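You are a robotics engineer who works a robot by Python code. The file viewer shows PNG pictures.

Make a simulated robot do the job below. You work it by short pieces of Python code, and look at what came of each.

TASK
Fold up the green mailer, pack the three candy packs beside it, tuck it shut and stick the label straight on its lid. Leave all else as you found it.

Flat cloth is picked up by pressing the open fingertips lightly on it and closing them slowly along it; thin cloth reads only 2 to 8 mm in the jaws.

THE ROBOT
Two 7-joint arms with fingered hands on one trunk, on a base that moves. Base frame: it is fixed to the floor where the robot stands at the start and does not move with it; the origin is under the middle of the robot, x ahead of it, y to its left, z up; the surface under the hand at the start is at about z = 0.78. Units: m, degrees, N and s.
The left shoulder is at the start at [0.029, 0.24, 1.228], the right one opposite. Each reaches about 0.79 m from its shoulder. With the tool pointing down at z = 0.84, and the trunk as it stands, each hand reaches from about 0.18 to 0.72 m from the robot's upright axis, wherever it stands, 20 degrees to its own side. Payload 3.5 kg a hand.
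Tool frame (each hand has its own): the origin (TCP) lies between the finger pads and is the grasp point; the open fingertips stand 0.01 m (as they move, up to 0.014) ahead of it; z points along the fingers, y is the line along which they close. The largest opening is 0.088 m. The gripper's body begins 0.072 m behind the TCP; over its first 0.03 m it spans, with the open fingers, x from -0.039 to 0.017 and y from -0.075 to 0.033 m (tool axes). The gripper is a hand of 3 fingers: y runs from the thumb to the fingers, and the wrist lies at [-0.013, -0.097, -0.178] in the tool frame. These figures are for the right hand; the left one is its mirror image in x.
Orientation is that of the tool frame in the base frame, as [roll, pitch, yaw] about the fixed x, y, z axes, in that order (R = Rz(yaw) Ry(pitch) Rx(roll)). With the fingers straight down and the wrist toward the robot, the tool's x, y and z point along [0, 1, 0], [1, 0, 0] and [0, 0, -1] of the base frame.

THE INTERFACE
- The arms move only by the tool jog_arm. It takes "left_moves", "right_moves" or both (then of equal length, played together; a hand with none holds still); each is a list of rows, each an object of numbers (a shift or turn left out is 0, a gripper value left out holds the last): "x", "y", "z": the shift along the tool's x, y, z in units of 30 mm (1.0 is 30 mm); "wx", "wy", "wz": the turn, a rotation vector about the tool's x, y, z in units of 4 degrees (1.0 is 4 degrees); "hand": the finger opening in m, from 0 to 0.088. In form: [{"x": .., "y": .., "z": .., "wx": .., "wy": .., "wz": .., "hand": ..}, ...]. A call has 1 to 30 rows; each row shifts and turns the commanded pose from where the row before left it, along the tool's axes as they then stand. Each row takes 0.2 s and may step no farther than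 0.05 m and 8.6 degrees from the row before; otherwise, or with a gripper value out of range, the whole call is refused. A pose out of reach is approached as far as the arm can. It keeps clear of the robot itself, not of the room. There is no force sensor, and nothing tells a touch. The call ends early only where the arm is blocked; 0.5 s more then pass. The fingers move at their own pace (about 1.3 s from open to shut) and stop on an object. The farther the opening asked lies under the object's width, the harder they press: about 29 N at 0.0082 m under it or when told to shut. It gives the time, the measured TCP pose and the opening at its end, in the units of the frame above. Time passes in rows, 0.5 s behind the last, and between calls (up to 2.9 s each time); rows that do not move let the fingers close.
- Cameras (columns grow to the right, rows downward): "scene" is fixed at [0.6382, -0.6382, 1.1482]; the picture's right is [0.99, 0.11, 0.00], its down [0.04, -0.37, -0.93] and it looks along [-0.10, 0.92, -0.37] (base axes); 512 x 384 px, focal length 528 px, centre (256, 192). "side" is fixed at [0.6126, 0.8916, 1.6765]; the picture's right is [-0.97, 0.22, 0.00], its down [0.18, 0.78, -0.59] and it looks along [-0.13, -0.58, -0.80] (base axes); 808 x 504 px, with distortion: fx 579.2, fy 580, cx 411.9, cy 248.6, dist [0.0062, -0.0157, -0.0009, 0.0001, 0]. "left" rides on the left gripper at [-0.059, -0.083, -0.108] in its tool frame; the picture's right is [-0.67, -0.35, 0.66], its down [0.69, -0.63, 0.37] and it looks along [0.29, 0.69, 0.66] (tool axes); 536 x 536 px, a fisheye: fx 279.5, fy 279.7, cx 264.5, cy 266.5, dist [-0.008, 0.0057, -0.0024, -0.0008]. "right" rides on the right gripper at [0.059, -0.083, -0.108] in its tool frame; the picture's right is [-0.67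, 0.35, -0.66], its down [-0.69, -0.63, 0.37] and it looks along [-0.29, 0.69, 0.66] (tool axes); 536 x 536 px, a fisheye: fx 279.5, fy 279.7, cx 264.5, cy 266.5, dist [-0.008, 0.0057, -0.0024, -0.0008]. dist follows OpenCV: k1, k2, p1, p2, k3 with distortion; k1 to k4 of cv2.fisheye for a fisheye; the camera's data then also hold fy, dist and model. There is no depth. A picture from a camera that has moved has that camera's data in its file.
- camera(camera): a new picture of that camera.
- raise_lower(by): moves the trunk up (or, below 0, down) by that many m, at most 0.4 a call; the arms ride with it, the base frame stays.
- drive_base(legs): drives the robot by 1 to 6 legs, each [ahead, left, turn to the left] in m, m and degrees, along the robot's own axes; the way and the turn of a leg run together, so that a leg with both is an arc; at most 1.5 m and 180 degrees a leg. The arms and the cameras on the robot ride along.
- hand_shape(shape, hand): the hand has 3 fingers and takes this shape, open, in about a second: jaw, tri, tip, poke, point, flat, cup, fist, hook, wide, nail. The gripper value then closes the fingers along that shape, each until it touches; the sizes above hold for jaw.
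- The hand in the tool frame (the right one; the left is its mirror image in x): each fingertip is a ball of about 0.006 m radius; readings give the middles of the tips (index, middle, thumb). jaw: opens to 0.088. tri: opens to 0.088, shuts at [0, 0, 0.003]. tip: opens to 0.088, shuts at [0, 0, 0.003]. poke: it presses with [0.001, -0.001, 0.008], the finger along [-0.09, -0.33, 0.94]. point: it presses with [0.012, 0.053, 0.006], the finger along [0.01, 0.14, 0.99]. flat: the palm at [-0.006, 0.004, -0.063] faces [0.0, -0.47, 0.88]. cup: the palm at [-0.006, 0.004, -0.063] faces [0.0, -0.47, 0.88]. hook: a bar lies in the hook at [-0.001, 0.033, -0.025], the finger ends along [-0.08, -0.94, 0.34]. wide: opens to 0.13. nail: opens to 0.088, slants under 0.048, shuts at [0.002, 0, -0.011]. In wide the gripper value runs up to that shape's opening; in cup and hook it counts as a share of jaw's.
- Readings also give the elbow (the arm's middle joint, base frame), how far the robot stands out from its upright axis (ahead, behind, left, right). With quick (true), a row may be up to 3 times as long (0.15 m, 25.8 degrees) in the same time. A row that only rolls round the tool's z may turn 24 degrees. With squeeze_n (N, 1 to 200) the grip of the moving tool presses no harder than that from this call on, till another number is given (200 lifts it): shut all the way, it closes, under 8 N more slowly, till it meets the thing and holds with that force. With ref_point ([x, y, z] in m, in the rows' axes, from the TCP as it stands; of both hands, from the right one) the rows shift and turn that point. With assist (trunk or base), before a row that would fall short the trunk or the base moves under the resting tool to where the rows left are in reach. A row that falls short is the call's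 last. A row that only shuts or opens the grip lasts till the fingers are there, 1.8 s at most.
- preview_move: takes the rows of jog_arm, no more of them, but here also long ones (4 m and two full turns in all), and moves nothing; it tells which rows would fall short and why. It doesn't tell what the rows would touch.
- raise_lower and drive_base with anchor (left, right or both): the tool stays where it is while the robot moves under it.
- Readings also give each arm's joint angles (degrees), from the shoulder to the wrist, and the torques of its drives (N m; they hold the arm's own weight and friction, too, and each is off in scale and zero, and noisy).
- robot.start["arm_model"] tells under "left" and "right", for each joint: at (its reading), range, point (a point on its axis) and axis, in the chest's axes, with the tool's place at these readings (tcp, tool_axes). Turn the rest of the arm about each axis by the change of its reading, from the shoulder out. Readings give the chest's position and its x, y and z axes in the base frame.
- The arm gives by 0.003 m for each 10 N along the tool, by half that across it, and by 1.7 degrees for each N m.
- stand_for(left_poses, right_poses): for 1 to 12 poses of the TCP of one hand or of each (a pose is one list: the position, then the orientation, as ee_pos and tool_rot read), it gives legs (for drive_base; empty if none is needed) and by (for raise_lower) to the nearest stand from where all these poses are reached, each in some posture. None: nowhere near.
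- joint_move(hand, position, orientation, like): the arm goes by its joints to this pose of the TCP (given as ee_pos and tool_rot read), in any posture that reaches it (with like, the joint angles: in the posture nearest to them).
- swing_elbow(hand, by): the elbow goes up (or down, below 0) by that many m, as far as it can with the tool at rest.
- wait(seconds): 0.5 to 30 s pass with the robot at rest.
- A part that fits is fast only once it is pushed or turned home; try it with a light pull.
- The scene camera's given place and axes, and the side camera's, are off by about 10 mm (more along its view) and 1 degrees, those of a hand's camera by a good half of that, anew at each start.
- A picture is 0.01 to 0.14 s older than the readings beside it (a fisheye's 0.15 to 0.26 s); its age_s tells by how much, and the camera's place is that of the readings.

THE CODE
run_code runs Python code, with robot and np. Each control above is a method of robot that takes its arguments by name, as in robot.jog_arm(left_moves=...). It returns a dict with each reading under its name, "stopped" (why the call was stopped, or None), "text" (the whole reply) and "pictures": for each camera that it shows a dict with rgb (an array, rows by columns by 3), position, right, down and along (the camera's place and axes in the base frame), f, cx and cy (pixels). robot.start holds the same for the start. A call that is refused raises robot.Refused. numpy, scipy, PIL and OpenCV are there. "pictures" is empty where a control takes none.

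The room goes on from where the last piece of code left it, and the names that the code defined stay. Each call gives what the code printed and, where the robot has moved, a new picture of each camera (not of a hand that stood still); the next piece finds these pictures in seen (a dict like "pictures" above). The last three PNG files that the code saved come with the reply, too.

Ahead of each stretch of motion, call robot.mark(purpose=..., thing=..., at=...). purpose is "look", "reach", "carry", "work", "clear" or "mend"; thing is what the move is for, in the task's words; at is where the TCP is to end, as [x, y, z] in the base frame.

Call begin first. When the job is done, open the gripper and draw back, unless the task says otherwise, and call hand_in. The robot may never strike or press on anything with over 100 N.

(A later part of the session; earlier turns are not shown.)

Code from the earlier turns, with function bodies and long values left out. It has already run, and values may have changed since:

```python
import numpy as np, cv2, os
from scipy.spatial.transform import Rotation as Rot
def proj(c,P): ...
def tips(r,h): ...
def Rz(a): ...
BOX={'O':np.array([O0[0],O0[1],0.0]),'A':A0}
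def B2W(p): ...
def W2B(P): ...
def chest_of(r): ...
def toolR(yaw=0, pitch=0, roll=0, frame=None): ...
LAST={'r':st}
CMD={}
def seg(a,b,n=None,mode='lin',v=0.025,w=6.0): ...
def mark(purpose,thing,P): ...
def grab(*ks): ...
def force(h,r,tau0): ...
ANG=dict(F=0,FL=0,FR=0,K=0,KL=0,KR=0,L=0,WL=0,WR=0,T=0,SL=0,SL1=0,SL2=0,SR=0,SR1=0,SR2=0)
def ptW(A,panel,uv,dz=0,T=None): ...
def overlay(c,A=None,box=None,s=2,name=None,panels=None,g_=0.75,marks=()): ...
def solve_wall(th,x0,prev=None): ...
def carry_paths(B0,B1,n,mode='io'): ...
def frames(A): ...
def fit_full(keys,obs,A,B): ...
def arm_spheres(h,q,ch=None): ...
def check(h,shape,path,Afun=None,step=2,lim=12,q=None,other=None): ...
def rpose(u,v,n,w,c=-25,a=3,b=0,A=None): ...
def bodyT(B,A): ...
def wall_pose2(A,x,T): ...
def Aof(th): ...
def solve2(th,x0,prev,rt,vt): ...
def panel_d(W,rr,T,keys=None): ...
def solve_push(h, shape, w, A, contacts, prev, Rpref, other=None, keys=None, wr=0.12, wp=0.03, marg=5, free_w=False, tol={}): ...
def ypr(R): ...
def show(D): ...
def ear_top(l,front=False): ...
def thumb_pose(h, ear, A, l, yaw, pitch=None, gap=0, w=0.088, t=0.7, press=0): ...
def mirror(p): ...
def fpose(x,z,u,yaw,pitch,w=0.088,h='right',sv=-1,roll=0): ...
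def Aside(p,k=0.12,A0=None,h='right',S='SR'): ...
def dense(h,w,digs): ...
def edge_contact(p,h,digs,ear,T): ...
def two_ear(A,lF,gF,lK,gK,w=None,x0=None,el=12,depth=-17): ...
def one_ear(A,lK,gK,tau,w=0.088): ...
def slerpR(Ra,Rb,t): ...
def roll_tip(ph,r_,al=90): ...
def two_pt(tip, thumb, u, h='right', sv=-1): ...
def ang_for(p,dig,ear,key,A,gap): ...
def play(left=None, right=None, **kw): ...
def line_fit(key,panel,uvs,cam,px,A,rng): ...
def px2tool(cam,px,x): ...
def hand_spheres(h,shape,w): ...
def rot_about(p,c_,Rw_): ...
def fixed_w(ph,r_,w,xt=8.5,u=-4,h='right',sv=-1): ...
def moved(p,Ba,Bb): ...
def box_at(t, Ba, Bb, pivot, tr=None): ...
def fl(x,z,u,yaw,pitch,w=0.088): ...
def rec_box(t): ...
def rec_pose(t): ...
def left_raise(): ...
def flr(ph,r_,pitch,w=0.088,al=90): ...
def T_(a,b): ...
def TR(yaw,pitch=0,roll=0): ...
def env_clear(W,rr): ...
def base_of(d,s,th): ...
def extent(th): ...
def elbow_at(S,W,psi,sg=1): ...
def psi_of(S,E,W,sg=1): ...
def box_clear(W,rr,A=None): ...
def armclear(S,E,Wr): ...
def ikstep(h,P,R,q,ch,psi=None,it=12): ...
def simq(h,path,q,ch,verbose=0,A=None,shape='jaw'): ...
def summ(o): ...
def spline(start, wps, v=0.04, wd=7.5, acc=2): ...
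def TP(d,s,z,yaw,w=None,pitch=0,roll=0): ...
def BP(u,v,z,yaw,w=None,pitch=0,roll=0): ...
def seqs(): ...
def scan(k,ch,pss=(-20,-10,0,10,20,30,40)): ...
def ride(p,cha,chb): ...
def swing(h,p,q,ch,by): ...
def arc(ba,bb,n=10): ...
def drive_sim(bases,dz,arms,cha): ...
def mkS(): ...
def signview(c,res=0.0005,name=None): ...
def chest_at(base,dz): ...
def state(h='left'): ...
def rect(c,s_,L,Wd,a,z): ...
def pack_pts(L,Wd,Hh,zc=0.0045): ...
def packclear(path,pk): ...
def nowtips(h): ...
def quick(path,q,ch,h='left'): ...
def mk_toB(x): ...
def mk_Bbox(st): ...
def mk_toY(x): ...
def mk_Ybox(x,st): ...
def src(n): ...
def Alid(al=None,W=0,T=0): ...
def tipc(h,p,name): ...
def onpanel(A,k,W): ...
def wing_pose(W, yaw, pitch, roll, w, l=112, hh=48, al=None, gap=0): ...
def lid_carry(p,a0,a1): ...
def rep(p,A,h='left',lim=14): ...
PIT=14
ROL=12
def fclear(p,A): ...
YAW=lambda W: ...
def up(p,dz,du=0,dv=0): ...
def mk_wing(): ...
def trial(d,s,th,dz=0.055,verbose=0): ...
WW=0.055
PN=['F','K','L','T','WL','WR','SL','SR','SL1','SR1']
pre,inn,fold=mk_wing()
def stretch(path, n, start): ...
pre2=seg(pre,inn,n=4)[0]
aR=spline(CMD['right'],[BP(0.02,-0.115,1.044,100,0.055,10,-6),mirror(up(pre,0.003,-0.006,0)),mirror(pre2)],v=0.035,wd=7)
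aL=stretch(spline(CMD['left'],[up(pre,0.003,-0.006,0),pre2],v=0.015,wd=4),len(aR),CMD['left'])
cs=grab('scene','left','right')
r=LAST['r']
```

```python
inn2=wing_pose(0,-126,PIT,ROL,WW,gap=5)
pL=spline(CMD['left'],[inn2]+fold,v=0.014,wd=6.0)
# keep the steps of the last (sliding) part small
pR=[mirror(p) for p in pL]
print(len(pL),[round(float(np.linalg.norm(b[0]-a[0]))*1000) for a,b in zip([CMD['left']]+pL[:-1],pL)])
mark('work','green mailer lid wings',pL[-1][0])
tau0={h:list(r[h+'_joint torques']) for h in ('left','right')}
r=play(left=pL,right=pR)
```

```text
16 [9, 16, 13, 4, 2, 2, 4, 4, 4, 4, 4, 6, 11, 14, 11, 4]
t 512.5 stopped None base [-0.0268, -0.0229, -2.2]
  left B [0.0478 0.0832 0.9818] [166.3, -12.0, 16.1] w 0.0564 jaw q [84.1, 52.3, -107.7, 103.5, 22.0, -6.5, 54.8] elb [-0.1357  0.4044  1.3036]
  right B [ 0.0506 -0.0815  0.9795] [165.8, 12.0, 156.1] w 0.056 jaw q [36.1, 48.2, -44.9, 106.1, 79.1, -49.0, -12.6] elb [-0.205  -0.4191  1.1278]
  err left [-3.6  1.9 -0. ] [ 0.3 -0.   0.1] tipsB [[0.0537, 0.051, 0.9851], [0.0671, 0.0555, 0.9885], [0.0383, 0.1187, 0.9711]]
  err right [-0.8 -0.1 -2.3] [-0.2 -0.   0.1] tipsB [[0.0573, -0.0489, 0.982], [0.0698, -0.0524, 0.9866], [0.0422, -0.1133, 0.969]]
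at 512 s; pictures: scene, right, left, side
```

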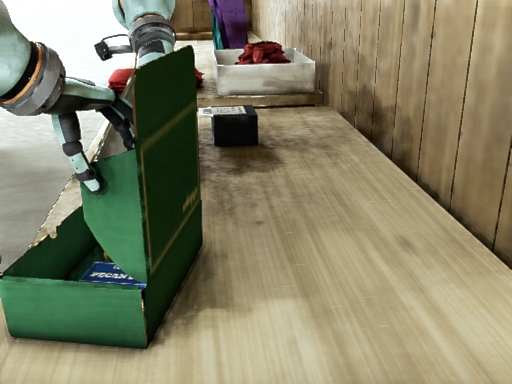

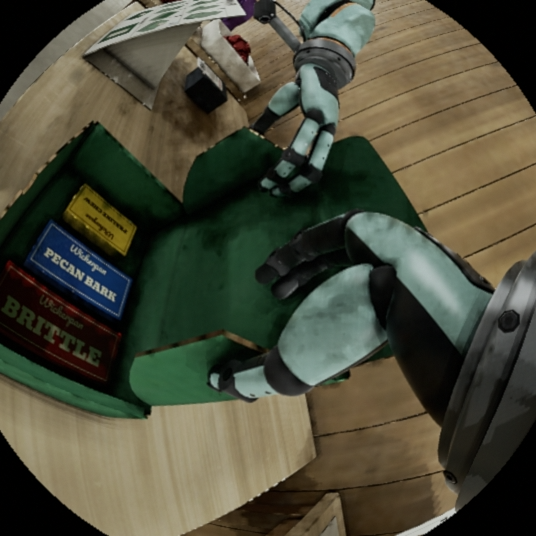

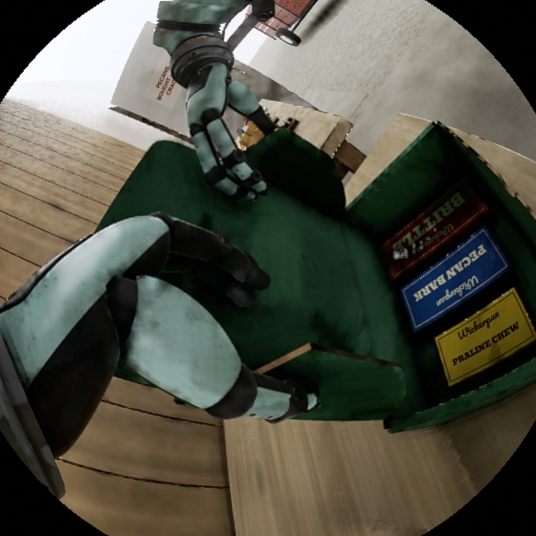

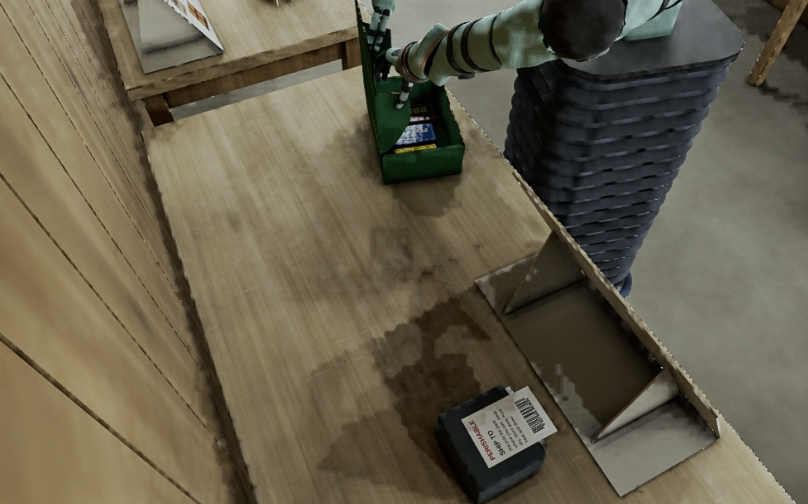

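```python
cs=grab('scene','left','right','side')
A=Alid(89.5,98); A['WL']=94
overlay(cs['right'],A,box=(0,100,440,440),s=2.5,name='o1.png',panels=PN)
overlay(cs['left'],A,box=(100,100,536,450),s=2.5,name='o2.png',panels=PN)
overlay(cs['scene'],A,box=(0,30,260,360),s=3,name='o3.png',panels=PN)
print(force('left',r,tau0['left']),force('right',r,tau0['right']))
```

```text
[0.4096 4.9356 2.993 ] [-0.211  -4.2629  1.8275]
at 512 s; pictures: o1.png, o2.png, o3.png
```

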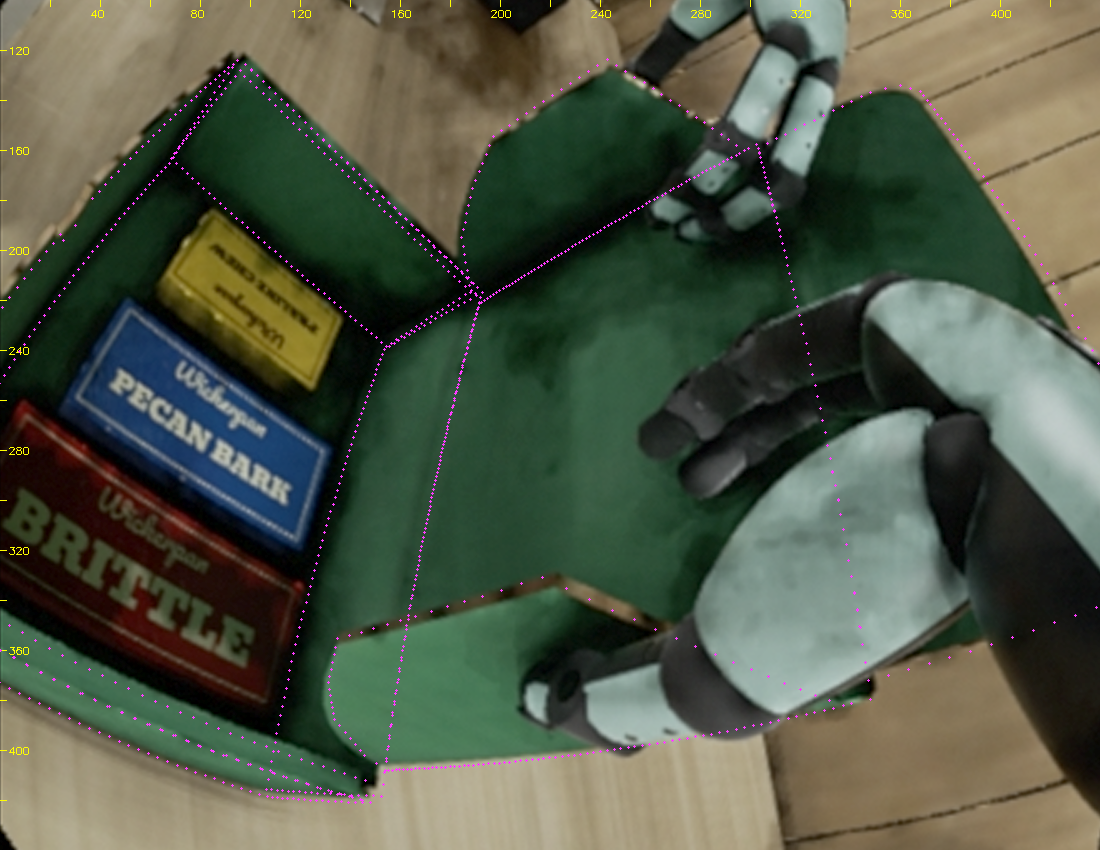

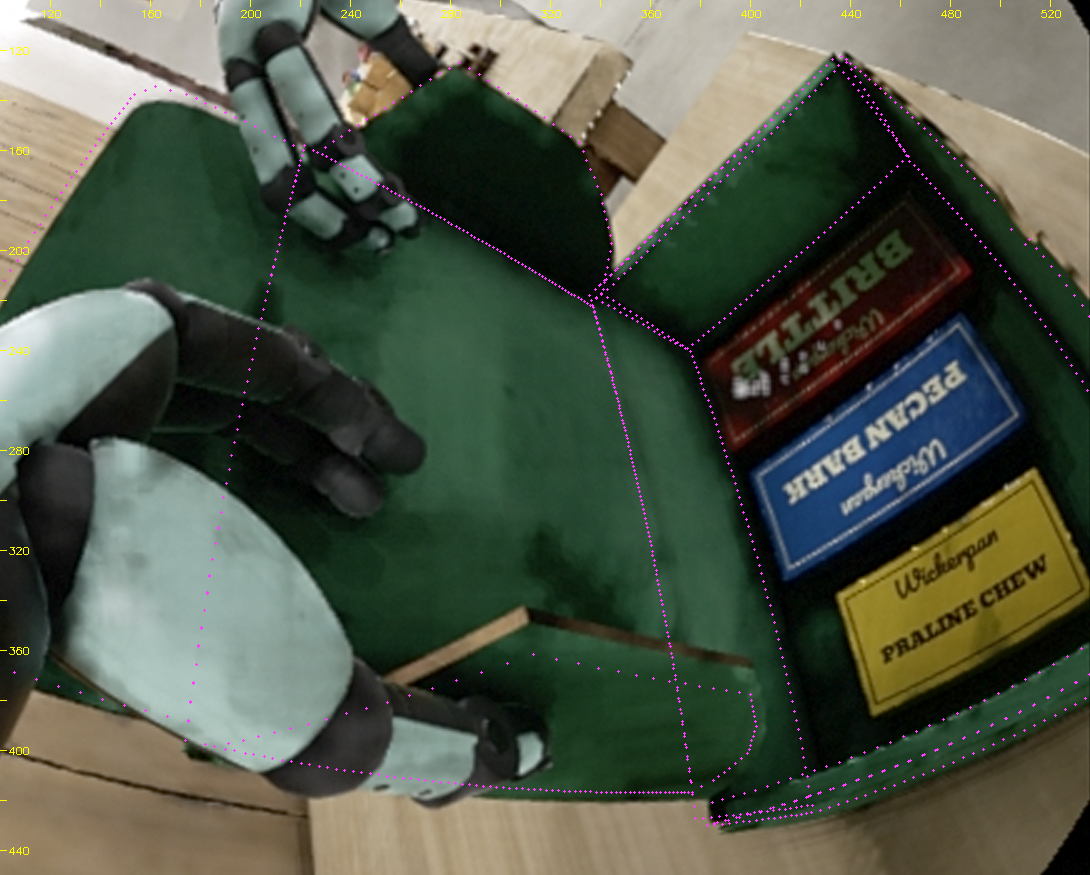

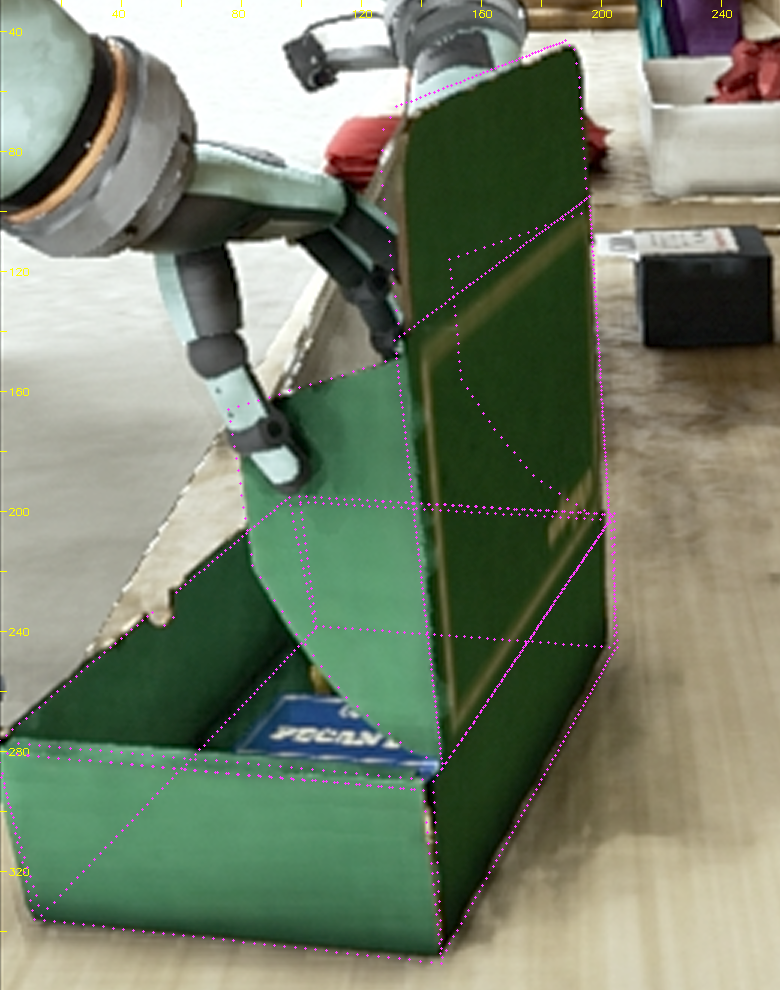

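```python
cr,cl,sc=cs['right'],cs['left'],cs['scene']
obs=[(cr,'WR',(286,-180),(222.5,331.7)),(cr,'WR',(228,-180),(135,355)),(cr,'WL',(286,180),(244.5,127)),(cr,'WL',(228,180),(196.5,156.5)),(cr,'SL',(-82,199),(95,122)),
(cl,'WL',(286,180),(309.7,345)),(cl,'WL',(228,180),(400.5,364.5)),(cl,'WR',(286,-180),(280.5,127)),(cl,'WR',(228,-180),(332.5,159)),(cl,'SR',(-82,-199),(435.7,122.5)),
(sc,'B',(81,-125),(146.3,348.3)),(sc,'B',(81,125),(202,245)),(sc,'B',(-81,-125),(11.5,335.5)),(sc,'WR',(286,-180),(78,165.5))]
A1,B1=fit_full(['L','WL','WR'],obs,A,BOX)
print('alpha',180-A1['K']-A1['L'],np.round(W2B(B1['O'])*1000,1),B1['A']-BOX['A'])
```

```text
{'L': 2.163, 'WL': 101.324, 'WR': 96.035} [ 0.3644 -0.1391  0.    ] -2.8 [-0.7 -0.9  1.7 -0.3 -1.4 -2.5 -0.6 -1.4  0.6  0.4 -0.5 -0.2 -2.   0.   0.4 -2.  -2.6 -3.1 -2.4  0.9  0.3  0.2  0.4 -0.8  0.4  0.1 -0.9 -0.8]
alpha 90.7153323810003 [-2.5  2.1  0. ] 0.9209483111174812
at 512 s; pictures: none, as the robot has not moved
```

```python
BOX.update(B1); ANG['L']=A1['L']; ANG['WL']=100; ANG['WR']=97; AL1=180-ANG['K']-ANG['L']
r=LAST['r']; cha=chest_of(r); qL=np.array(r['left_joint angles']); qR=np.array(r['right_joint angles'])
for h,k in (('left','WL'),('right','WR')):
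    print(h,np.round(onpanel(ANG,k,tips(r,h)[2])-[157,113 if h=='left' else -113,0],1),[np.round(onpanel(ANG,'L',t)-[157,0,0],1) for t in tips(r,h)[:2]])
def lower_path(h,als,dv=0,dyaw=0,dpitch=0):
    p0=CMD[h]; th=tipc(h,p0,'thumb'); out=[]; sg=1 if h=='left' else -1
    for i,a in enumerate(als):
        f=min(1,(AL1-a)/12); g=(AL1-a)/(AL1-als[-1])
        Rw=Rz(sg*dyaw*g)@Rz(BOX['A'])@Rot.from_euler('x',-sg*dpitch*g,degrees=True).as_matrix()@Rz(-BOX['A'])
        p=up(rot_about(p0,th,Rw),0,0,-sg*dv*f); out.append(lid_carry(p,AL1,a))
    return out
ALS=[89,85.5,81,76,70.5,65,59.5,54.5,50,46,42.5,39.5,37,35.5,35]
for dy,dp in ((0,0),(-8,0),(0,8),(-8,8),(0,-6)):
    s=''
    for h,q in (('left',qL),('right',qR)):
        pa=lower_path(h,ALS,0.001 if h=='left' else 0.003,dy,dp); o=simq(h,pa,q,cha); s+=f"\n   {h} {summ(o)} hbody {min(x['hbody'] for x in o):.0f} {np.round(o[-1]['q'])} {rep(pa[-1],Alid(35,100),h,lim=16)}"
    print(dy,dp,s)
```

```text
left [112.9  42.3 -10.4] [array([127.1,  48. ,  29.4]), array([130.6,  52.3,  16. ])]
right [110.8 -42.6  -8.4] [array([124. , -52. ,  27.3]), array([128.7, -55.7,  15. ])]
0 0 
   left e=0 asign=72 abox=106 hsign=122 hdisp=421 hbox=-2 dq=12 lim=27 psi[-26,25] |q6|>=9 hbody 38 [ 15.  42. -67. 104. -91. -30.  78.]  thumb0-WL:-5 middle0-L:6 middle1-T:9
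   right e=0 asign=521 abox=112 hsign=416 hdisp=677 hbox=1 dq=8 lim=25 psi[-50,-23] |q6|>=0 hbody 52 [ -6.  31. -39. 104.   2.  13. -50.]  thumb0-WR:-1 middle0-L:8 middle1-T:11
-8 0 
   left e=0 asign=72 abox=106 hsign=117 hdisp=414 hbox=-2 dq=12 lim=27 psi[-27,26] |q6|>=8 hbody 48 [ 14.  43. -63. 106. -91. -19.  67.]  thumb0-WL:-5 middle0-L:15
   right e=0 asign=529 abox=113 hsign=414 hdisp=675 hbox=1 dq=7 lim=26 psi[-40,-23] |q6|>=1 hbody 62 [ -2.  37. -43. 106.  10.   8. -56.]  thumb0-WR:-1
0 8 
   left e=0 asign=68 abox=107 hsign=98 hdisp=396 hbox=-2 dq=15 lim=28 psi[-69,25] |q6|>=0 hbody 61 [-10.  18. -26. 100. -70.  32.   4.]  thumb0-WL:-5 middle0-L:6 middle1-T:8
   right e=0 asign=541 abox=113 hsign=421 hdisp=680 hbox=1 dq=8 lim=26 psi[-34,-23] |q6|>=3 hbody 76 [  1.  40. -47. 101.  13.  24. -57.]  thumb0-WR:-1 middle0-L:8 middle1-T:10
-8 8 
   left e=0 asign=66 abox=107 hsign=94 hdisp=390 hbox=-2 dq=10 lim=28 psi[-52,25] |q6|>=2 hbody 72 [ -3.  28. -35. 102. -65.  24.   8.]  thumb0-WL:-5 middle0-L:14
   right e=0 asign=549 abox=113 hsign=420 hdisp=678 hbox=1 dq=8 lim=27 psi[-29,-22] |q6|>=3 hbody 87 [  7.  46. -54. 103.  22.  20. -62.]  thumb0-WR:-1 middle0-L:16
0 -6 
   left e=0 asign=75 abox=106 hsign=141 hdisp=440 hbox=-2 dq=9 lim=26 psi[-19,26] |q6|>=9 hbody 21 [ 24.  43. -78. 106. -68. -45.  66.]  thumb0-WL:-5 middle0-L:6 middle1-T:10
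   right e=0 asign=505 abox=112 hsign=412 hdisp=672 hbox=1 dq=9 lim=24 psi[-62,-23] |q6|>=2 hbody 34 [-10.  25. -35. 106.  -8.   6. -45.]  thumb0-WR:-1 middle0-L:7 middle1-T:11
at 512 s; pictures: none, as the robot has not moved
```

```python
ALS=[89,85.5,81,76,70.5,65,60.5,58,55.5,51.5,47,43,39.5,37,35.5,35]
lowL=lower_path('left',ALS,0.0,-6,0); lowR=lower_path('right',ALS,0.003,-6,0)
mark('work','green mailer lid',lowL[-1][0])
r=play(left=lowL[:8],right=lowR[:8])
cs=grab('scene','left','right')
A=Alid(58,100)
overlay(cs['right'],A,box=(60,100,440,440),s=2.5,name='o1.png',panels=PN)
overlay(cs['left'],A,box=(100,100,480,450),s=2.5,name='o2.png',panels=PN)
overlay(cs['scene'],A,box=(0,60,260,360),s=3,name='o3.png',panels=PN)
```

```text
t 514.7 stopped None base [-0.0268, -0.0229, -2.2]
  left B [-0.0109  0.079   0.945 ] [154.7, -43.2, 18.6] w 0.0545 jaw q [39.8, 53.7, -78.1, 118.0, -22.2, -29.8, 47.7] elb [-0.2245  0.4578  1.1434]
  right B [-0.0103 -0.0814  0.9429] [153.5, 42.7, 154.0] w 0.0551 jaw q [8.4, 43.2, -40.8, 118.1, 33.5, -23.9, -30.7] elb [-0.3333 -0.4166  1.0534]
  err left [-2.1  1.1 -0.1] [ 0.4  0.1 -0.2] tipsB [[-0.0097, 0.0465, 0.9497], [-0.0, 0.05, 0.96], [-0.0115, 0.1113, 0.9324]]
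  err right [ 0.7 -0.6 -0.8] [ 0.   0.2 -0.2] tipsB [[-0.0073, -0.0485, 0.9476], [0.0008, -0.0514, 0.9583], [-0.0114, -0.113, 0.931]]
at 515 s; pictures: scene, right, left, side, o1.png, o2.png, o3.png
```

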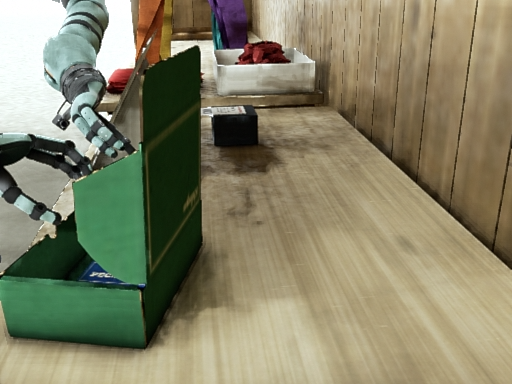

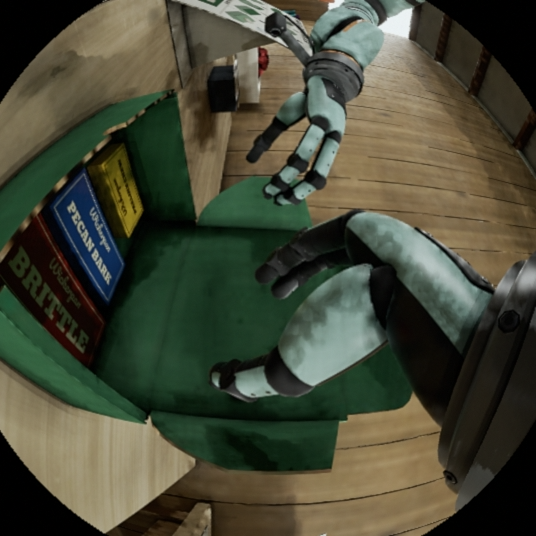

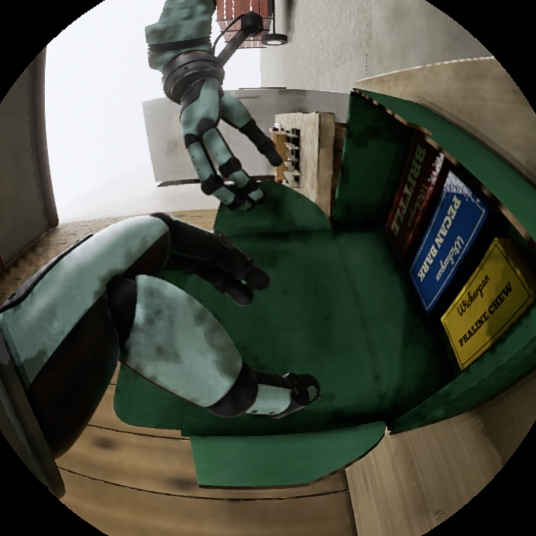

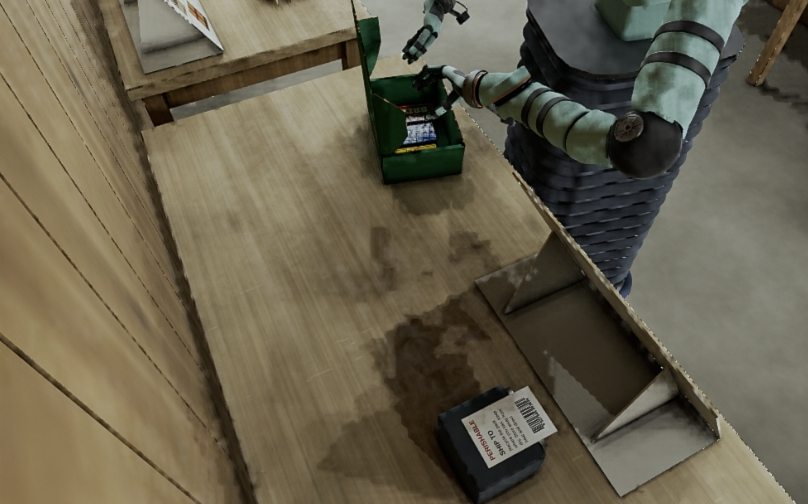

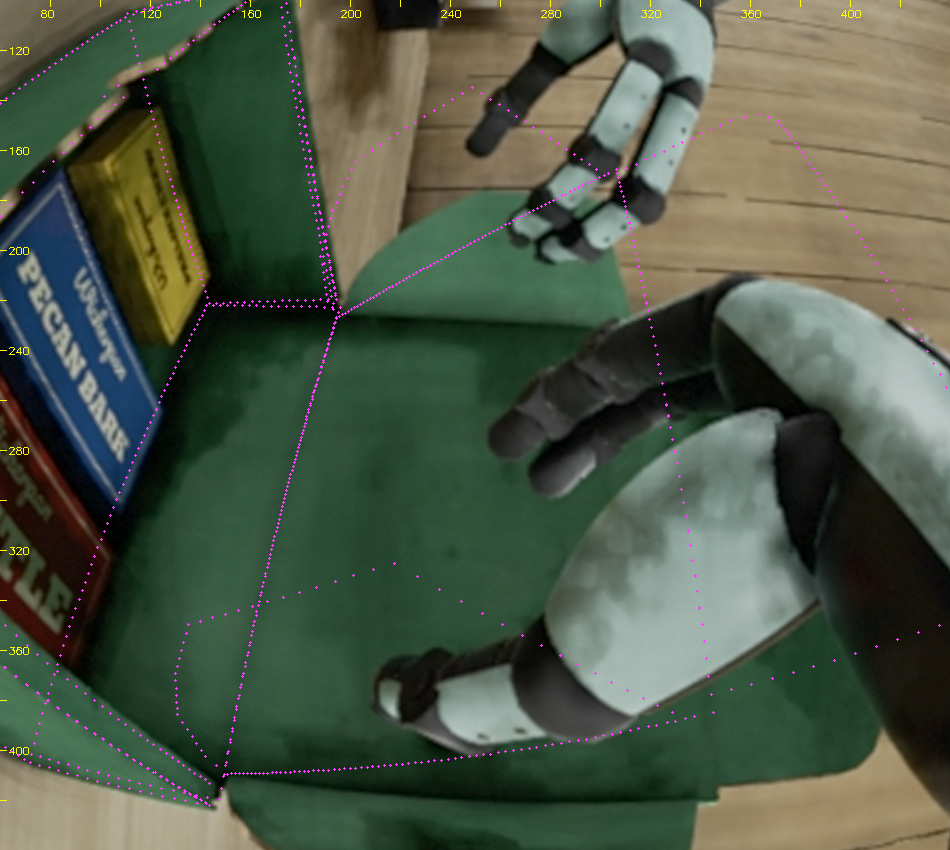

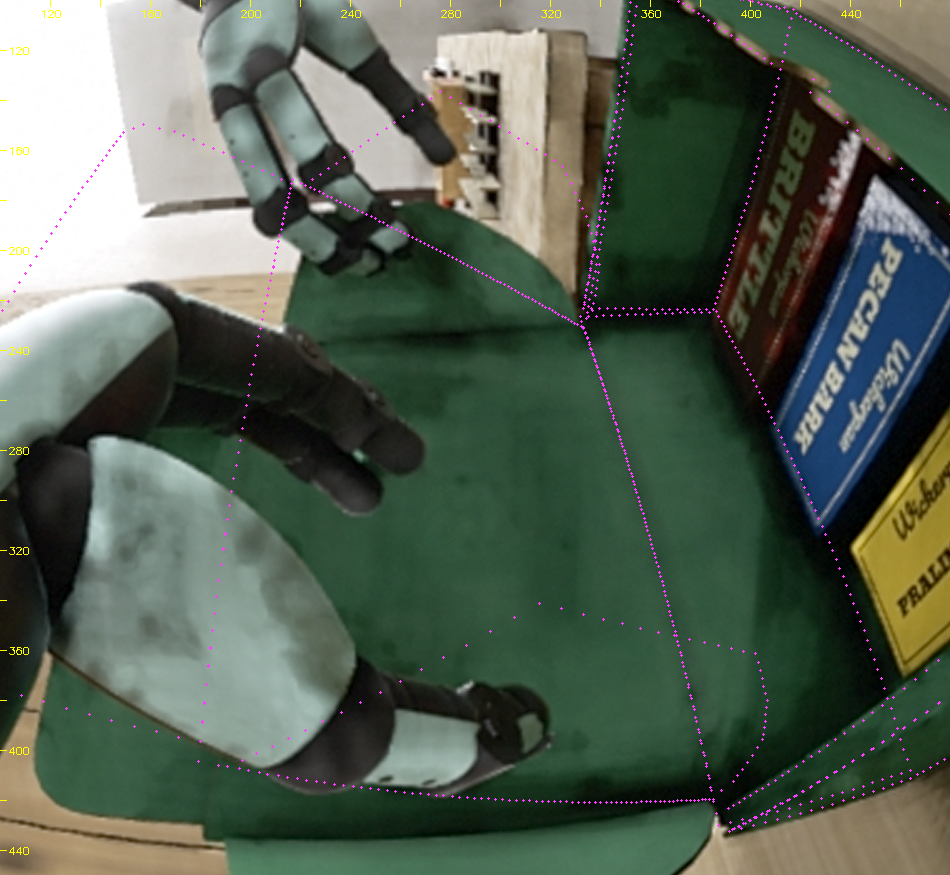

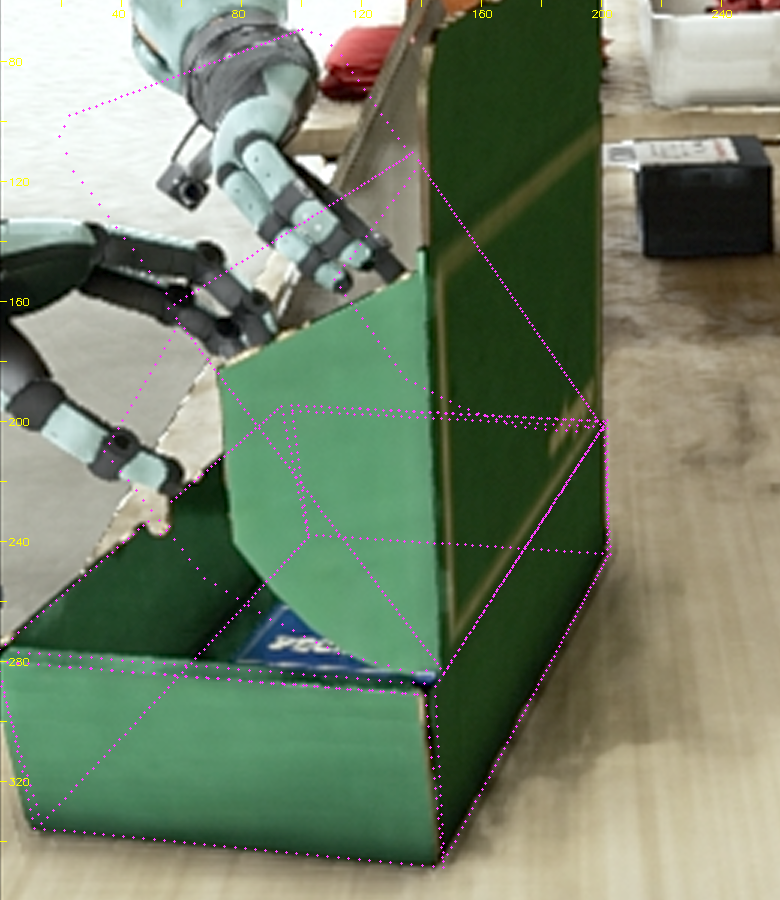

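```python
cs=grab('scene','left','right','side')
A=Alid(93,58)
overlay(cs['right'],A,box=(100,140,440,490),s=3,name='o1.png',panels=PN)
overlay(cs['left'],A,box=(100,150,440,500),s=3,name='o2.png',panels=PN)
overlay(cs['scene'],A,box=(0,30,260,360),s=3,name='o3.png',panels=PN)
```

```text
at 515 s; pictures: o1.png, o2.png, o3.png
```

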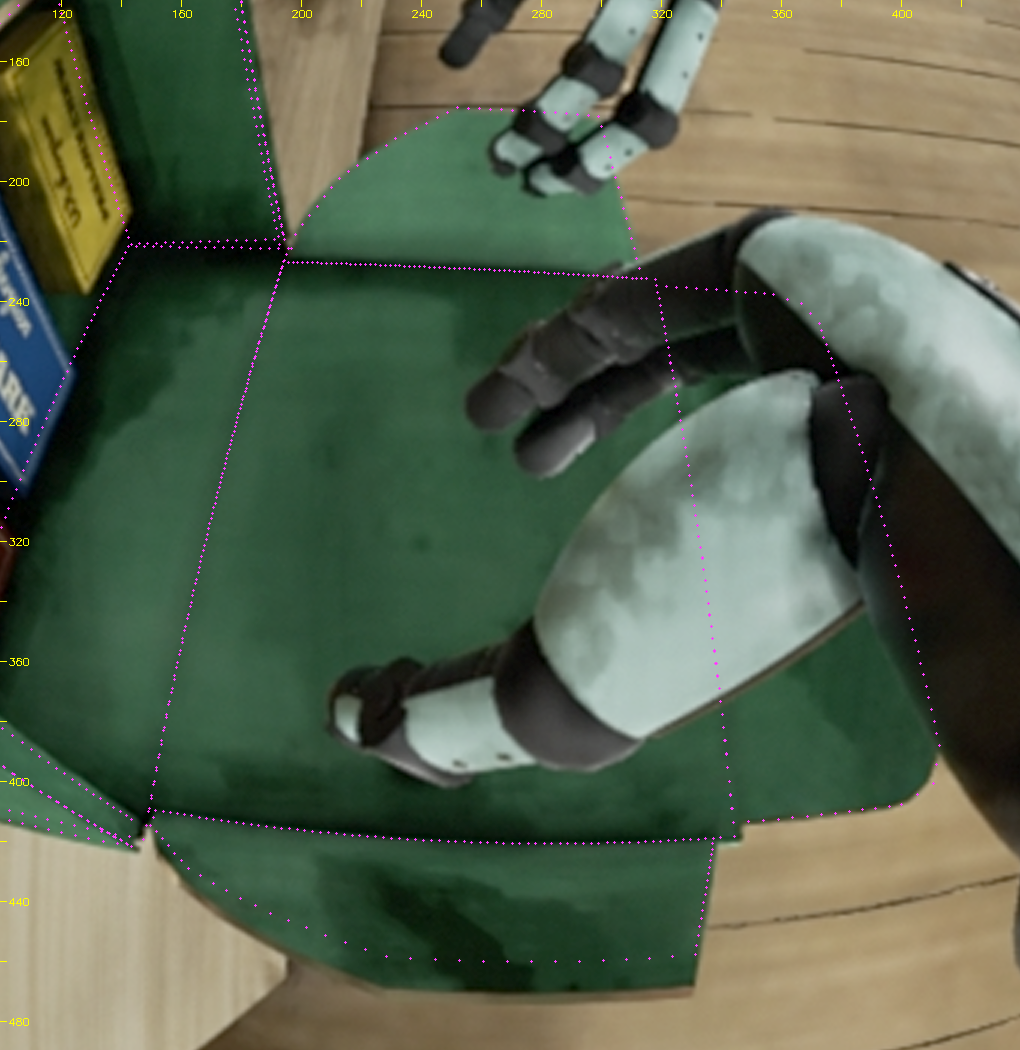

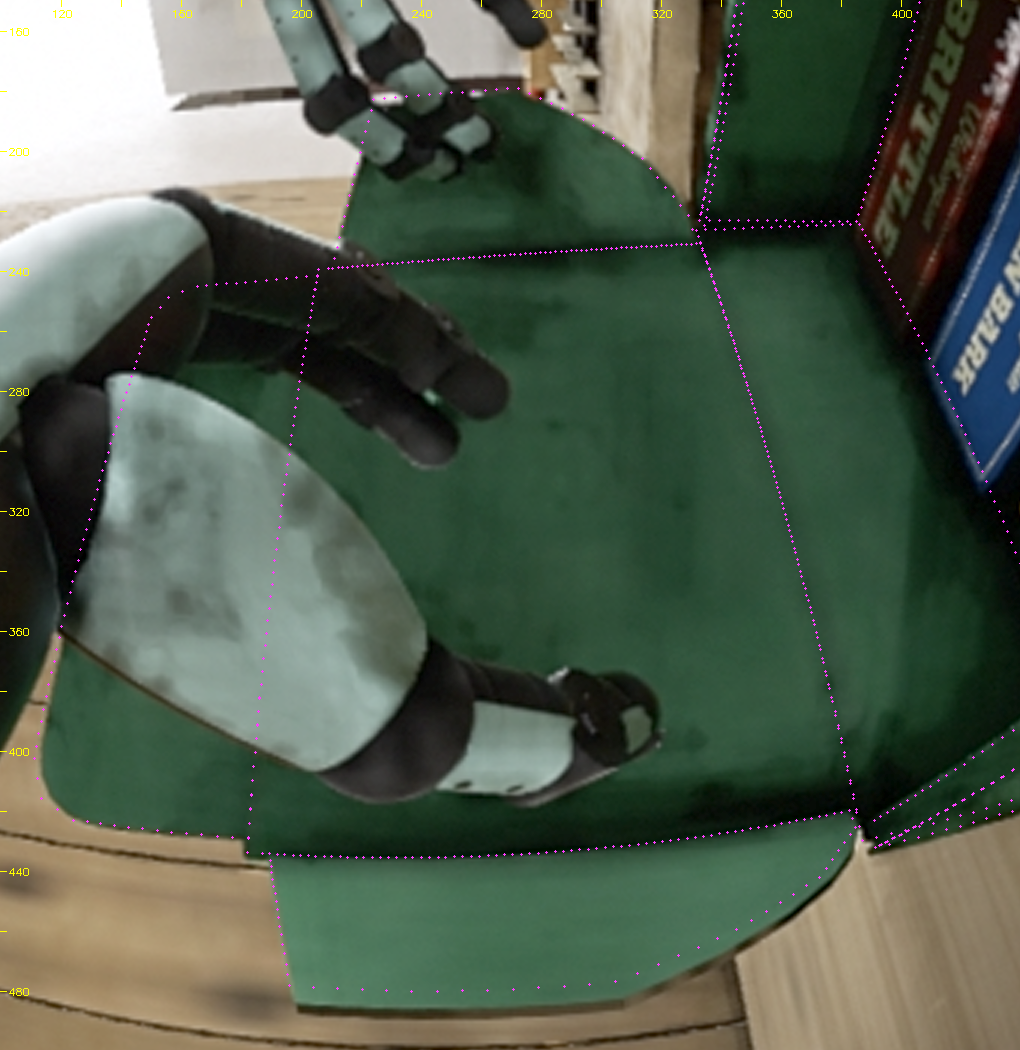

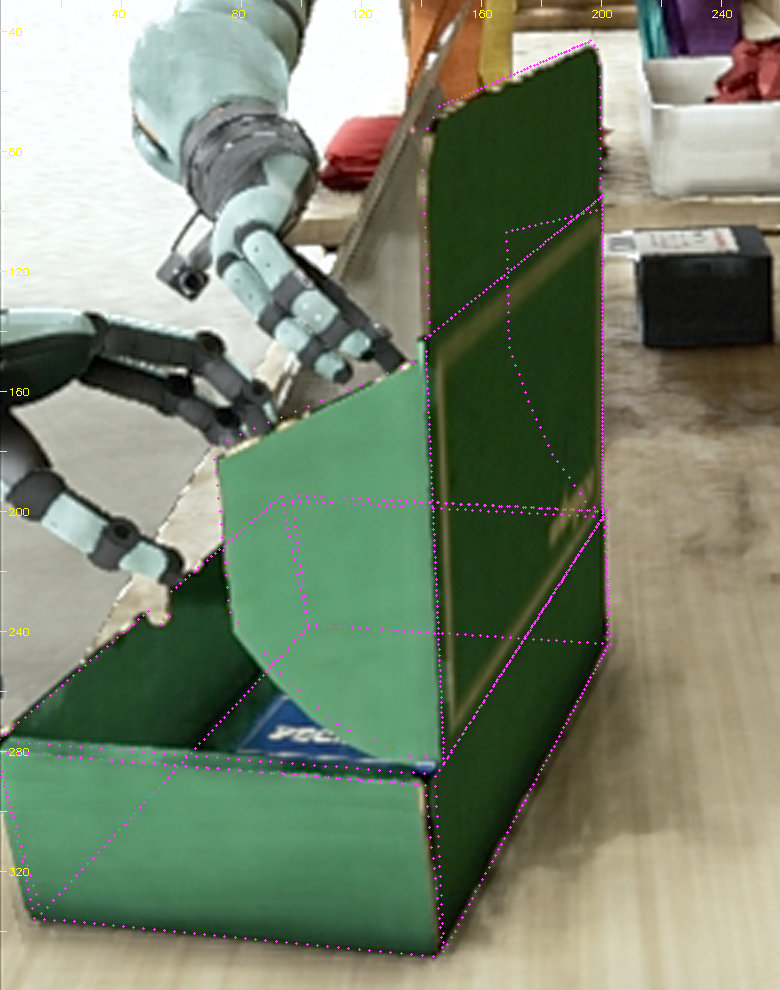

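```python
cr,cl,sc=cs['right'],cs['left'],cs['scene']
def P_(x,y,x0,y0,s): return (x0+(x-(s-1)/2)/s,y0+(y-(s-1)/2)/s)
obs=[(cr,'WR',(286,-180),P_(693,990,100,140,3)),(cr,'WR',(228,-180),P_(385,992,100,140,3)),(cr,'WL',(228,180),P_(458,108,100,140,3)),(cr,'L',(315,-113),P_(742,840,100,140,3)),
(cl,'WL',(286,180),P_(297,1010,100,150,3)),(cl,'WL',(228,180),P_(625,1003,100,150,3)),(cl,'WR',(228,-180),P_(520,92,100,150,3)),(cl,'L',(315,113),P_(244,857,100,150,3)),
(sc,'B',(81,-125),P_(441,955,0,30,3)),(sc,'B',(81,125),P_(607,645,0,30,3)),(sc,'B',(-81,-125),P_(33,918,0,30,3)),(sc,'WR',(286,-180),P_(217,460,0,30,3)),(sc,'L',(315,-113),P_(422,340,0,30,3))]
A1,B1=fit_full(['L','WL','WR'],obs,A,BOX)
print('alpha',180-A1['K']-A1['L'],np.round(W2B(B1['O'])*1000,1),B1['A']-BOX['A'])
```

```text
{'L': 0.468, 'WL': 53.024, 'WR': 50.446} [ 0.3644 -0.1393  0.    ] -2.7 [-1.7  0.1 -0.5  0.2 -0.5 -0.5 -2.1 -1.7 -0.8 -0.4 -2.   0.6 -0.4 -0.8  0.3 -2.   0.2  0.5  0.3 -0.5  1.3  0.2 -0.7 -1.2 -0.3 -0.6]
alpha 92.41058661533951 [ 0.1 -0.2  0. ] 0.12923503019163762
at 515 s; pictures: none, as the robot has not moved
```

```python
BOX.update(B1); ANG.update(L=A1['L'],WL=53,WR=50.5); AL0=180-ANG['K']-ANG['L']
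def lidR(al): return Rot.from_rotvec(Rz(BOX['A'])@np.array([0,-1.,0])*np.radians(90-al)).as_matrix()
def lidP(al,l,v,hh): return ptW(Alid(al),'L',(157+l,v),dz=hh)
def at_tip(h,name,W_,R,w):
    n,Cn,rr=hand_spheres(h,'jaw',w); return [W_-R@Cn[int(np.argmax(n==name+'0'))],R,w]
def Bpose(al,W,rho,a=22,b=35,w=0.055,l=108,gap=0):
    R=lidR(al)@toolR(-a,0,-(90-b)); A=Alid(al,W)
    return at_tip('left','thumb',ptW(A,'WL',(157+l,113+rho),dz=-8-gap),R,w)
for a in (18,22,26):
  for b in (25,40):
    for rho in (50,54):
        p=Bpose(85,100,rho,a,b); A=Alid(85,100)
        print(a,b,rho,'ix',np.round(onpanel(A,'L',tipc('left',p,'index'))-[157,0,0],1),'md',np.round(onpanel(A,'L',tipc('left',p,'middle'))-[157,0,0],1),rep(p,A,lim=16))
```

```text
18 25 50 ix [112.3  89.  -12. ] md [ 99.3  93.9 -14.3]  thumb0-WL:0 index0-L:5 index1-WL:14 middle0-L:7 middle0-WL:16
18 25 54 ix [112.3  88.3  -8.1] md [ 99.3  93.2 -10.3]  thumb0-WL:0 index0-L:1 index1-WL:11 middle0-L:3 middle0-WL:13
18 40 50 ix [111.4  88.1 -11.7] md [100.3  96.  -14.9]  thumb0-WL:0 index0-L:5 index1-WL:14 middle0-L:8 middle0-WL:15
18 40 54 ix [111.4  87.4  -7.8] md [100.3  95.3 -11. ]  thumb0-WL:0 index0-L:1 index1-WL:11 middle0-L:4 middle0-WL:12
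22 25 50 ix [112.3  84.7 -10.3] md [ 99.3  89.4 -12.8]  thumb0-WL:0 index0-L:3 index1-WL:16 middle0-L:6
22 25 54 ix [112.3  84.   -6.3] md [99.3 88.7 -8.9]  thumb0-WL:0 index0-L:-1 index1-WL:12 middle0-L:2 middle1-WL:15
22 40 50 ix [111.4  83.8  -9.9] md [100.3  91.4 -13.6]  thumb0-WL:0 index0-L:3 index2-WL:15 middle0-L:6
22 40 54 ix [111.4  83.1  -5.9] md [100.3  90.7  -9.7]  thumb0-WL:0 index0-L:-1 index2-T:15 index2-WL:11 middle0-L:3 middle1-WL:15 palm-L:15
26 25 50 ix [112.3  80.5  -8.2] md [ 99.3  85.1 -11.1]  thumb0-WL:0 index0-L:1 middle0-L:4
26 25 54 ix [112.3  79.8  -4.3] md [99.3 84.4 -7.2]  thumb0-WL:0 index0-L:-3 index2-WL:14 middle0-L:-0
26 40 50 ix [111.4  79.6  -7.7] md [100.3  87.  -12. ]  thumb0-WL:0 index0-L:1 index2-WL:15 middle0-L:5 palm-L:14 palm-WL:16
26 40 54 ix [111.4  78.9  -3.8] md [100.3  86.3  -8.1]  thumb0-WL:0 index0-L:-3 index2-T:13 index2-WL:11 middle0-L:1 palm-L:12 palm-T:15 palm-WL:13
at 515 s; pictures: none, as the robot has not moved
```

```python
r=LAST['r']; cha=chest_of(r); qL=np.array(r['left_joint angles']); qR=np.array(r['right_joint angles'])
aB,bB=22,35
def mkB(aB=22,bB=35):
    near=Bpose(92.4,52,46,aB,bB,gap=9)
    RB=near[1]; mid=lambda p,t: seg(p,[p[0],RB,0.055],n=20)[max(0,int(t*20)-1)][1]
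    way=lambda h,p0: [[B2W([-0.004,0.135,0.957]),mid(p0,0.3),0.055],[B2W([0.022,0.187,0.966]),mid(p0,0.7),0.055],[B2W([0.070,0.178,0.968]),mid(p0,0.97),0.055],near]
    foldB=[Bpose(al,W,rho,aB,bB) for al,W,rho in ((92,54,47),(90.5,62,48),(89.5,71,49.5),(89,80,51),(88.5,89,52),(88,96,52.5),(87,100,52.5))]
    return near,way,foldB
near,way,foldB=mkB()
ALS=[84,80,75,70,65,60,55.5,51.5,48,45,43,42]
lowB=[Bpose(a,100,52.5,aB,bB) for a in ALS]
gL=spline(CMD['left'],way('left',CMD['left']),v=0.028,wd=7); gR=[mirror(p) for p in spline(mirror(CMD['right']),way('left',mirror(CMD['right'])),v=0.028,wd=7)]
print(len(gL),len(gR))
for p,p2 in zip(gL,gR): print(np.round(W2B(p[0]),3),rep(p,ANG,'left',lim=25),'|',rep(p2,ANG,'right',lim=25))
for h,q,pa in (('left',qL,gL+foldB+lowB),('right',qR,gR+[mirror(p) for p in foldB+lowB])):
    o=simq(h,pa,q,cha,verbose=2); print(summ(o),'hbody',min(x['hbody'] for x in o))
print(rep(lowB[-1],Alid(42,100),lim=30))
```

```text
18 18
[-0.009  0.083  0.946]  | 
[-0.009  0.094  0.949]  | 
[-0.008  0.107  0.951]  | 
[-0.007  0.119  0.954]  | 
[-0.005  0.13   0.956]  | 
[-0.003  0.14   0.958]  | 
[-0.001  0.151  0.96 ]  middle1-WL:17 |  middle1-WR:19
[0.003 0.162 0.961]  index0-WL:19 middle1-WL:2 |  index0-WR:21 middle1-WR:4
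[0.007 0.172 0.963]  index0-WL:7 middle0-WL:-6 |  index0-WR:8 middle0-WR:-6
[0.011 0.18  0.964]  index0-WL:-1 middle0-WL:4 |  index0-WR:-1 middle0-WR:2
[0.017 0.186 0.965]  index0-WL:2 middle0-WL:14 |  index0-WR:-0 middle0-WR:11
[0.024 0.187 0.966]  index0-WL:8 middle0-WL:20 |  index0-WR:6 middle0-WR:18
[0.034 0.186 0.967]  index0-WL:16 |  index0-WR:14
[0.047 0.184 0.968]  index0-WL:24 |  index0-WR:22
[0.061 0.181 0.968]  | 
[0.076 0.174 0.968]  |  thumb0-WR:23
[0.089 0.154 0.967]  thumb0-WL:15 |  thumb0-WR:12
[0.096 0.143 0.966]  thumb0-WL:10 |  thumb0-WR:8
0 [ 0.378 -0.057  0.946] [40, 55, -77, 117, -22, -27, 49] e=0 psi=-4 asign=73 abox=144 hsign=128 hdisp=429 hbox=52 htab=147 dq=2
2 [ 0.386 -0.034  0.951] [41, 59, -76, 118, -14, -22, 55] e=0 psi=0 asign=67 abox=149 hsign=105 hdisp=410 hbox=44 htab=150 dq=4
4 [ 0.395 -0.013  0.956] [43, 64, -76, 117, -6, -15, 60] e=0 psi=5 asign=55 abox=154 hsign=79 hdisp=389 hbox=44 htab=153 dq=4
6 [0.405 0.006 0.96 ] [47, 68, -79, 114, 2, -7, 66] e=0 psi=11 asign=43 abox=162 hsign=54 hdisp=367 hbox=18 htab=157 dq=4
8 [0.417 0.025 0.963] [54, 70, -85, 109, 8, 3, 71] e=0 psi=18 asign=29 abox=173 hsign=33 hdisp=343 hbox=-5 htab=162 dq=5
10 [0.431 0.035 0.965] [62, 70, -95, 102, 13, 14, 79] e=0 psi=25 asign=27 abox=180 hsign=26 hdisp=324 hbox=3 htab=167 dq=5
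12 [0.447 0.031 0.967] [69, 66, -103, 94, 15, 24, 89] e=0 psi=31 asign=35 abox=178 hsign=39 hdisp=312 hbox=17 htab=172 dq=5
14 [0.472 0.018 0.968] [73, 59, -110, 82, 16, 35, 100] e=0 psi=37 asign=55 abox=173 hsign=67 hdisp=307 hbox=33 htab=175 dq=6
16 [ 0.492 -0.015  0.967] [75, 51, -113, 72, 17, 41, 109] e=0 psi=39 asign=72 abox=151 hsign=104 hdisp=325 hbox=16 htab=171 dq=4
18 [ 0.485 -0.032  0.967] [75, 50, -112, 74, 19, 38, 110] e=0 psi=37 asign=76 abox=134 hsign=109 hdisp=338 hbox=0 htab=170 dq=3
20 [ 0.467 -0.038  0.967] [73, 52, -108, 80, 21, 32, 106] e=0 psi=33 asign=66 abox=122 hsign=98 hdisp=343 hbox=-7 htab=172 dq=3
22 [ 0.454 -0.05   0.966] [71, 53, -106, 84, 23, 27, 104] e=0 psi=30 asign=64 abox=109 hsign=99 hdisp=353 hbox=-6 htab=172 dq=2
24 [ 0.447 -0.058  0.965] [70, 53, -103, 85, 25, 24, 102] e=0 psi=28 asign=62 abox=100 hsign=101 hdisp=361 hbox=-7 htab=172 dq=2
26 [ 0.435 -0.055  0.961] [61, 55, -94, 90, 25, 19, 92] e=0 psi=20 asign=39 abox=100 hsign=86 hdisp=355 hbox=-7 htab=168 dq=6
28 [ 0.418 -0.05   0.953] [48, 56, -80, 95, 24, 14, 79] e=0 psi=9 asign=14 abox=106 hsign=72 hdisp=347 hbox=-6 htab=154 dq=7
30 [ 0.403 -0.046  0.942] [36, 54, -69, 97, 19, 14, 66] e=0 psi=-1 asign=12 abox=117 hsign=63 hdisp=339 hbox=-4 htab=138 dq=6
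32 [ 0.392 -0.043  0.93 ] [27, 51, -62, 96, 14, 17, 56] e=0 psi=-8 asign=13 abox=129 hsign=58 hdisp=334 hbox=10 htab=122 dq=5
34 [ 0.385 -0.041  0.92 ] [22, 48, -58, 94, 10, 22, 49] e=0 psi=-12 asign=14 abox=138 hsign=54 hdisp=331 hbox=22 htab=110 dq=4
36 [ 0.382 -0.04   0.915] [20, 47, -57, 93, 8, 24, 45] e=0 psi=-14 asign=14 abox=139 hsign=53 hdisp=329 hbox=27 htab=104 dq=1
e=0 asign=11 abox=100 hsign=26 hdisp=307 hbox=-8 dq=7 lim=26 psi[-14,39] |q6|>=2 hbody 90.10950594208249
0 [ 0.331 -0.219  0.945] [9, 44, -40, 118, 35, -24, -29] e=0 psi=-34 asign=546 abox=150 hsign=430 hdisp=685 hbox=56 htab=145 dq=2
2 [ 0.327 -0.241  0.951] [10, 49, -39, 119, 46, -26, -21] e=0 psi=-27 asign=572 abox=152 hsign=456 hdisp=710 hbox=49 htab=149 dq=6
4 [ 0.324 -0.263  0.956] [14, 56, -40, 117, 60, -25, -15] e=0 psi=-19 asign=601 abox=156 hsign=484 hdisp=734 hbox=46 htab=153 dq=7
6 [ 0.323 -0.285  0.96 ] [20, 63, -44, 114, 78, -22, -15] e=0 psi=-9 asign=630 abox=162 hsign=510 hdisp=758 hbox=20 htab=157 dq=10
8 [ 0.325 -0.307  0.963] [24, 66, -47, 109, 105, -23, -24] e=0 psi=-3 asign=660 abox=172 hsign=536 hdisp=782 hbox=-5 htab=162 dq=14
10 [ 0.331 -0.323  0.965] [25, 65, -45, 102, 122, -31, -23] e=0 psi=-4 asign=684 abox=179 hsign=555 hdisp=799 hbox=1 htab=167 dq=7
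12 [ 0.347 -0.328  0.967] [29, 62, -46, 93, 132, -39, -16] e=0 psi=-5 asign=696 abox=177 hsign=564 hdisp=804 hbox=15 htab=172 dq=5
14 [ 0.374 -0.33   0.968] [35, 58, -48, 82, 141, -47, -7] e=0 psi=-7 asign=704 abox=171 hsign=571 hdisp=804 hbox=32 htab=175 dq=6
16 [ 0.408 -0.312  0.967] [41, 51, -51, 73, 145, -51, -1] e=0 psi=-9 asign=689 abox=148 hsign=558 hdisp=783 hbox=14 htab=171 dq=4
18 [ 0.412 -0.294  0.967] [41, 50, -53, 74, 143, -48, 1] e=0 psi=-10 asign=671 abox=131 hsign=540 hdisp=765 hbox=-2 htab=170 dq=3
20 [ 0.399 -0.279  0.967] [39, 52, -53, 81, 140, -42, -1] e=0 psi=-9 asign=657 abox=120 hsign=525 hdisp=752 hbox=-4 htab=172 dq=3
22 [ 0.394 -0.262  0.966] [39, 52, -54, 84, 136, -38, 0] e=0 psi=-9 asign=640 abox=107 hsign=507 hdisp=736 hbox=-8 htab=172 dq=2
24 [ 0.393 -0.252  0.965] [38, 52, -55, 86, 134, -35, -1] e=0 psi=-9 asign=629 abox=98 hsign=496 hdisp=726 hbox=-6 htab=172 dq=1
26 [ 0.381 -0.248  0.961] [33, 52, -51, 91, 131, -30, -8] e=0 psi=-12 asign=624 abox=99 hsign=491 hdisp=724 hbox=-7 htab=168 dq=4
28 [ 0.364 -0.243  0.953] [24, 50, -45, 95, 128, -26, -21] e=0 psi=-17 asign=618 abox=105 hsign=485 hdisp=721 hbox=-7 htab=154 dq=7
30 [ 0.349 -0.239  0.942] [15, 45, -36, 97, 127, -27, -35] e=0 psi=-26 asign=613 abox=117 hsign=479 hdisp=719 hbox=-3 htab=138 dq=8
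32 [ 0.338 -0.236  0.93 ] [8, 38, -29, 96, 129, -32, -49] e=0 psi=-36 asign=609 abox=129 hsign=475 hdisp=717 hbox=13 htab=122 dq=7
34 [ 0.33  -0.234  0.92 ] [3, 33, -24, 94, 131, -38, -60] e=0 psi=-43 asign=606 abox=138 hsign=472 hdisp=715 hbox=25 htab=110 dq=5
36 [ 0.327 -0.233  0.915] [2, 30, -22, 93, 132, -40, -65] e=0 psi=-46 asign=604 abox=139 hsign=471 hdisp=715 hbox=29 htab=104 dq=2
e=0 asign=546 abox=98 hsign=430 hdisp=685 hbox=-9 dq=14 lim=19 psi[-46,-3] |q6|>=20 hbody 94.75914808940502
 thumb0-WL:0 thumb0-SL:29 thumb0-SL1:27 thumb0-SL2:27 index0-L:0 index2-T:20 index2-WL:14 middle0-L:4 middle1-WL:16 palm-L:20 palm-T:24 palm-WL:21
at 515 s; pictures: none, as the robot has not moved
```

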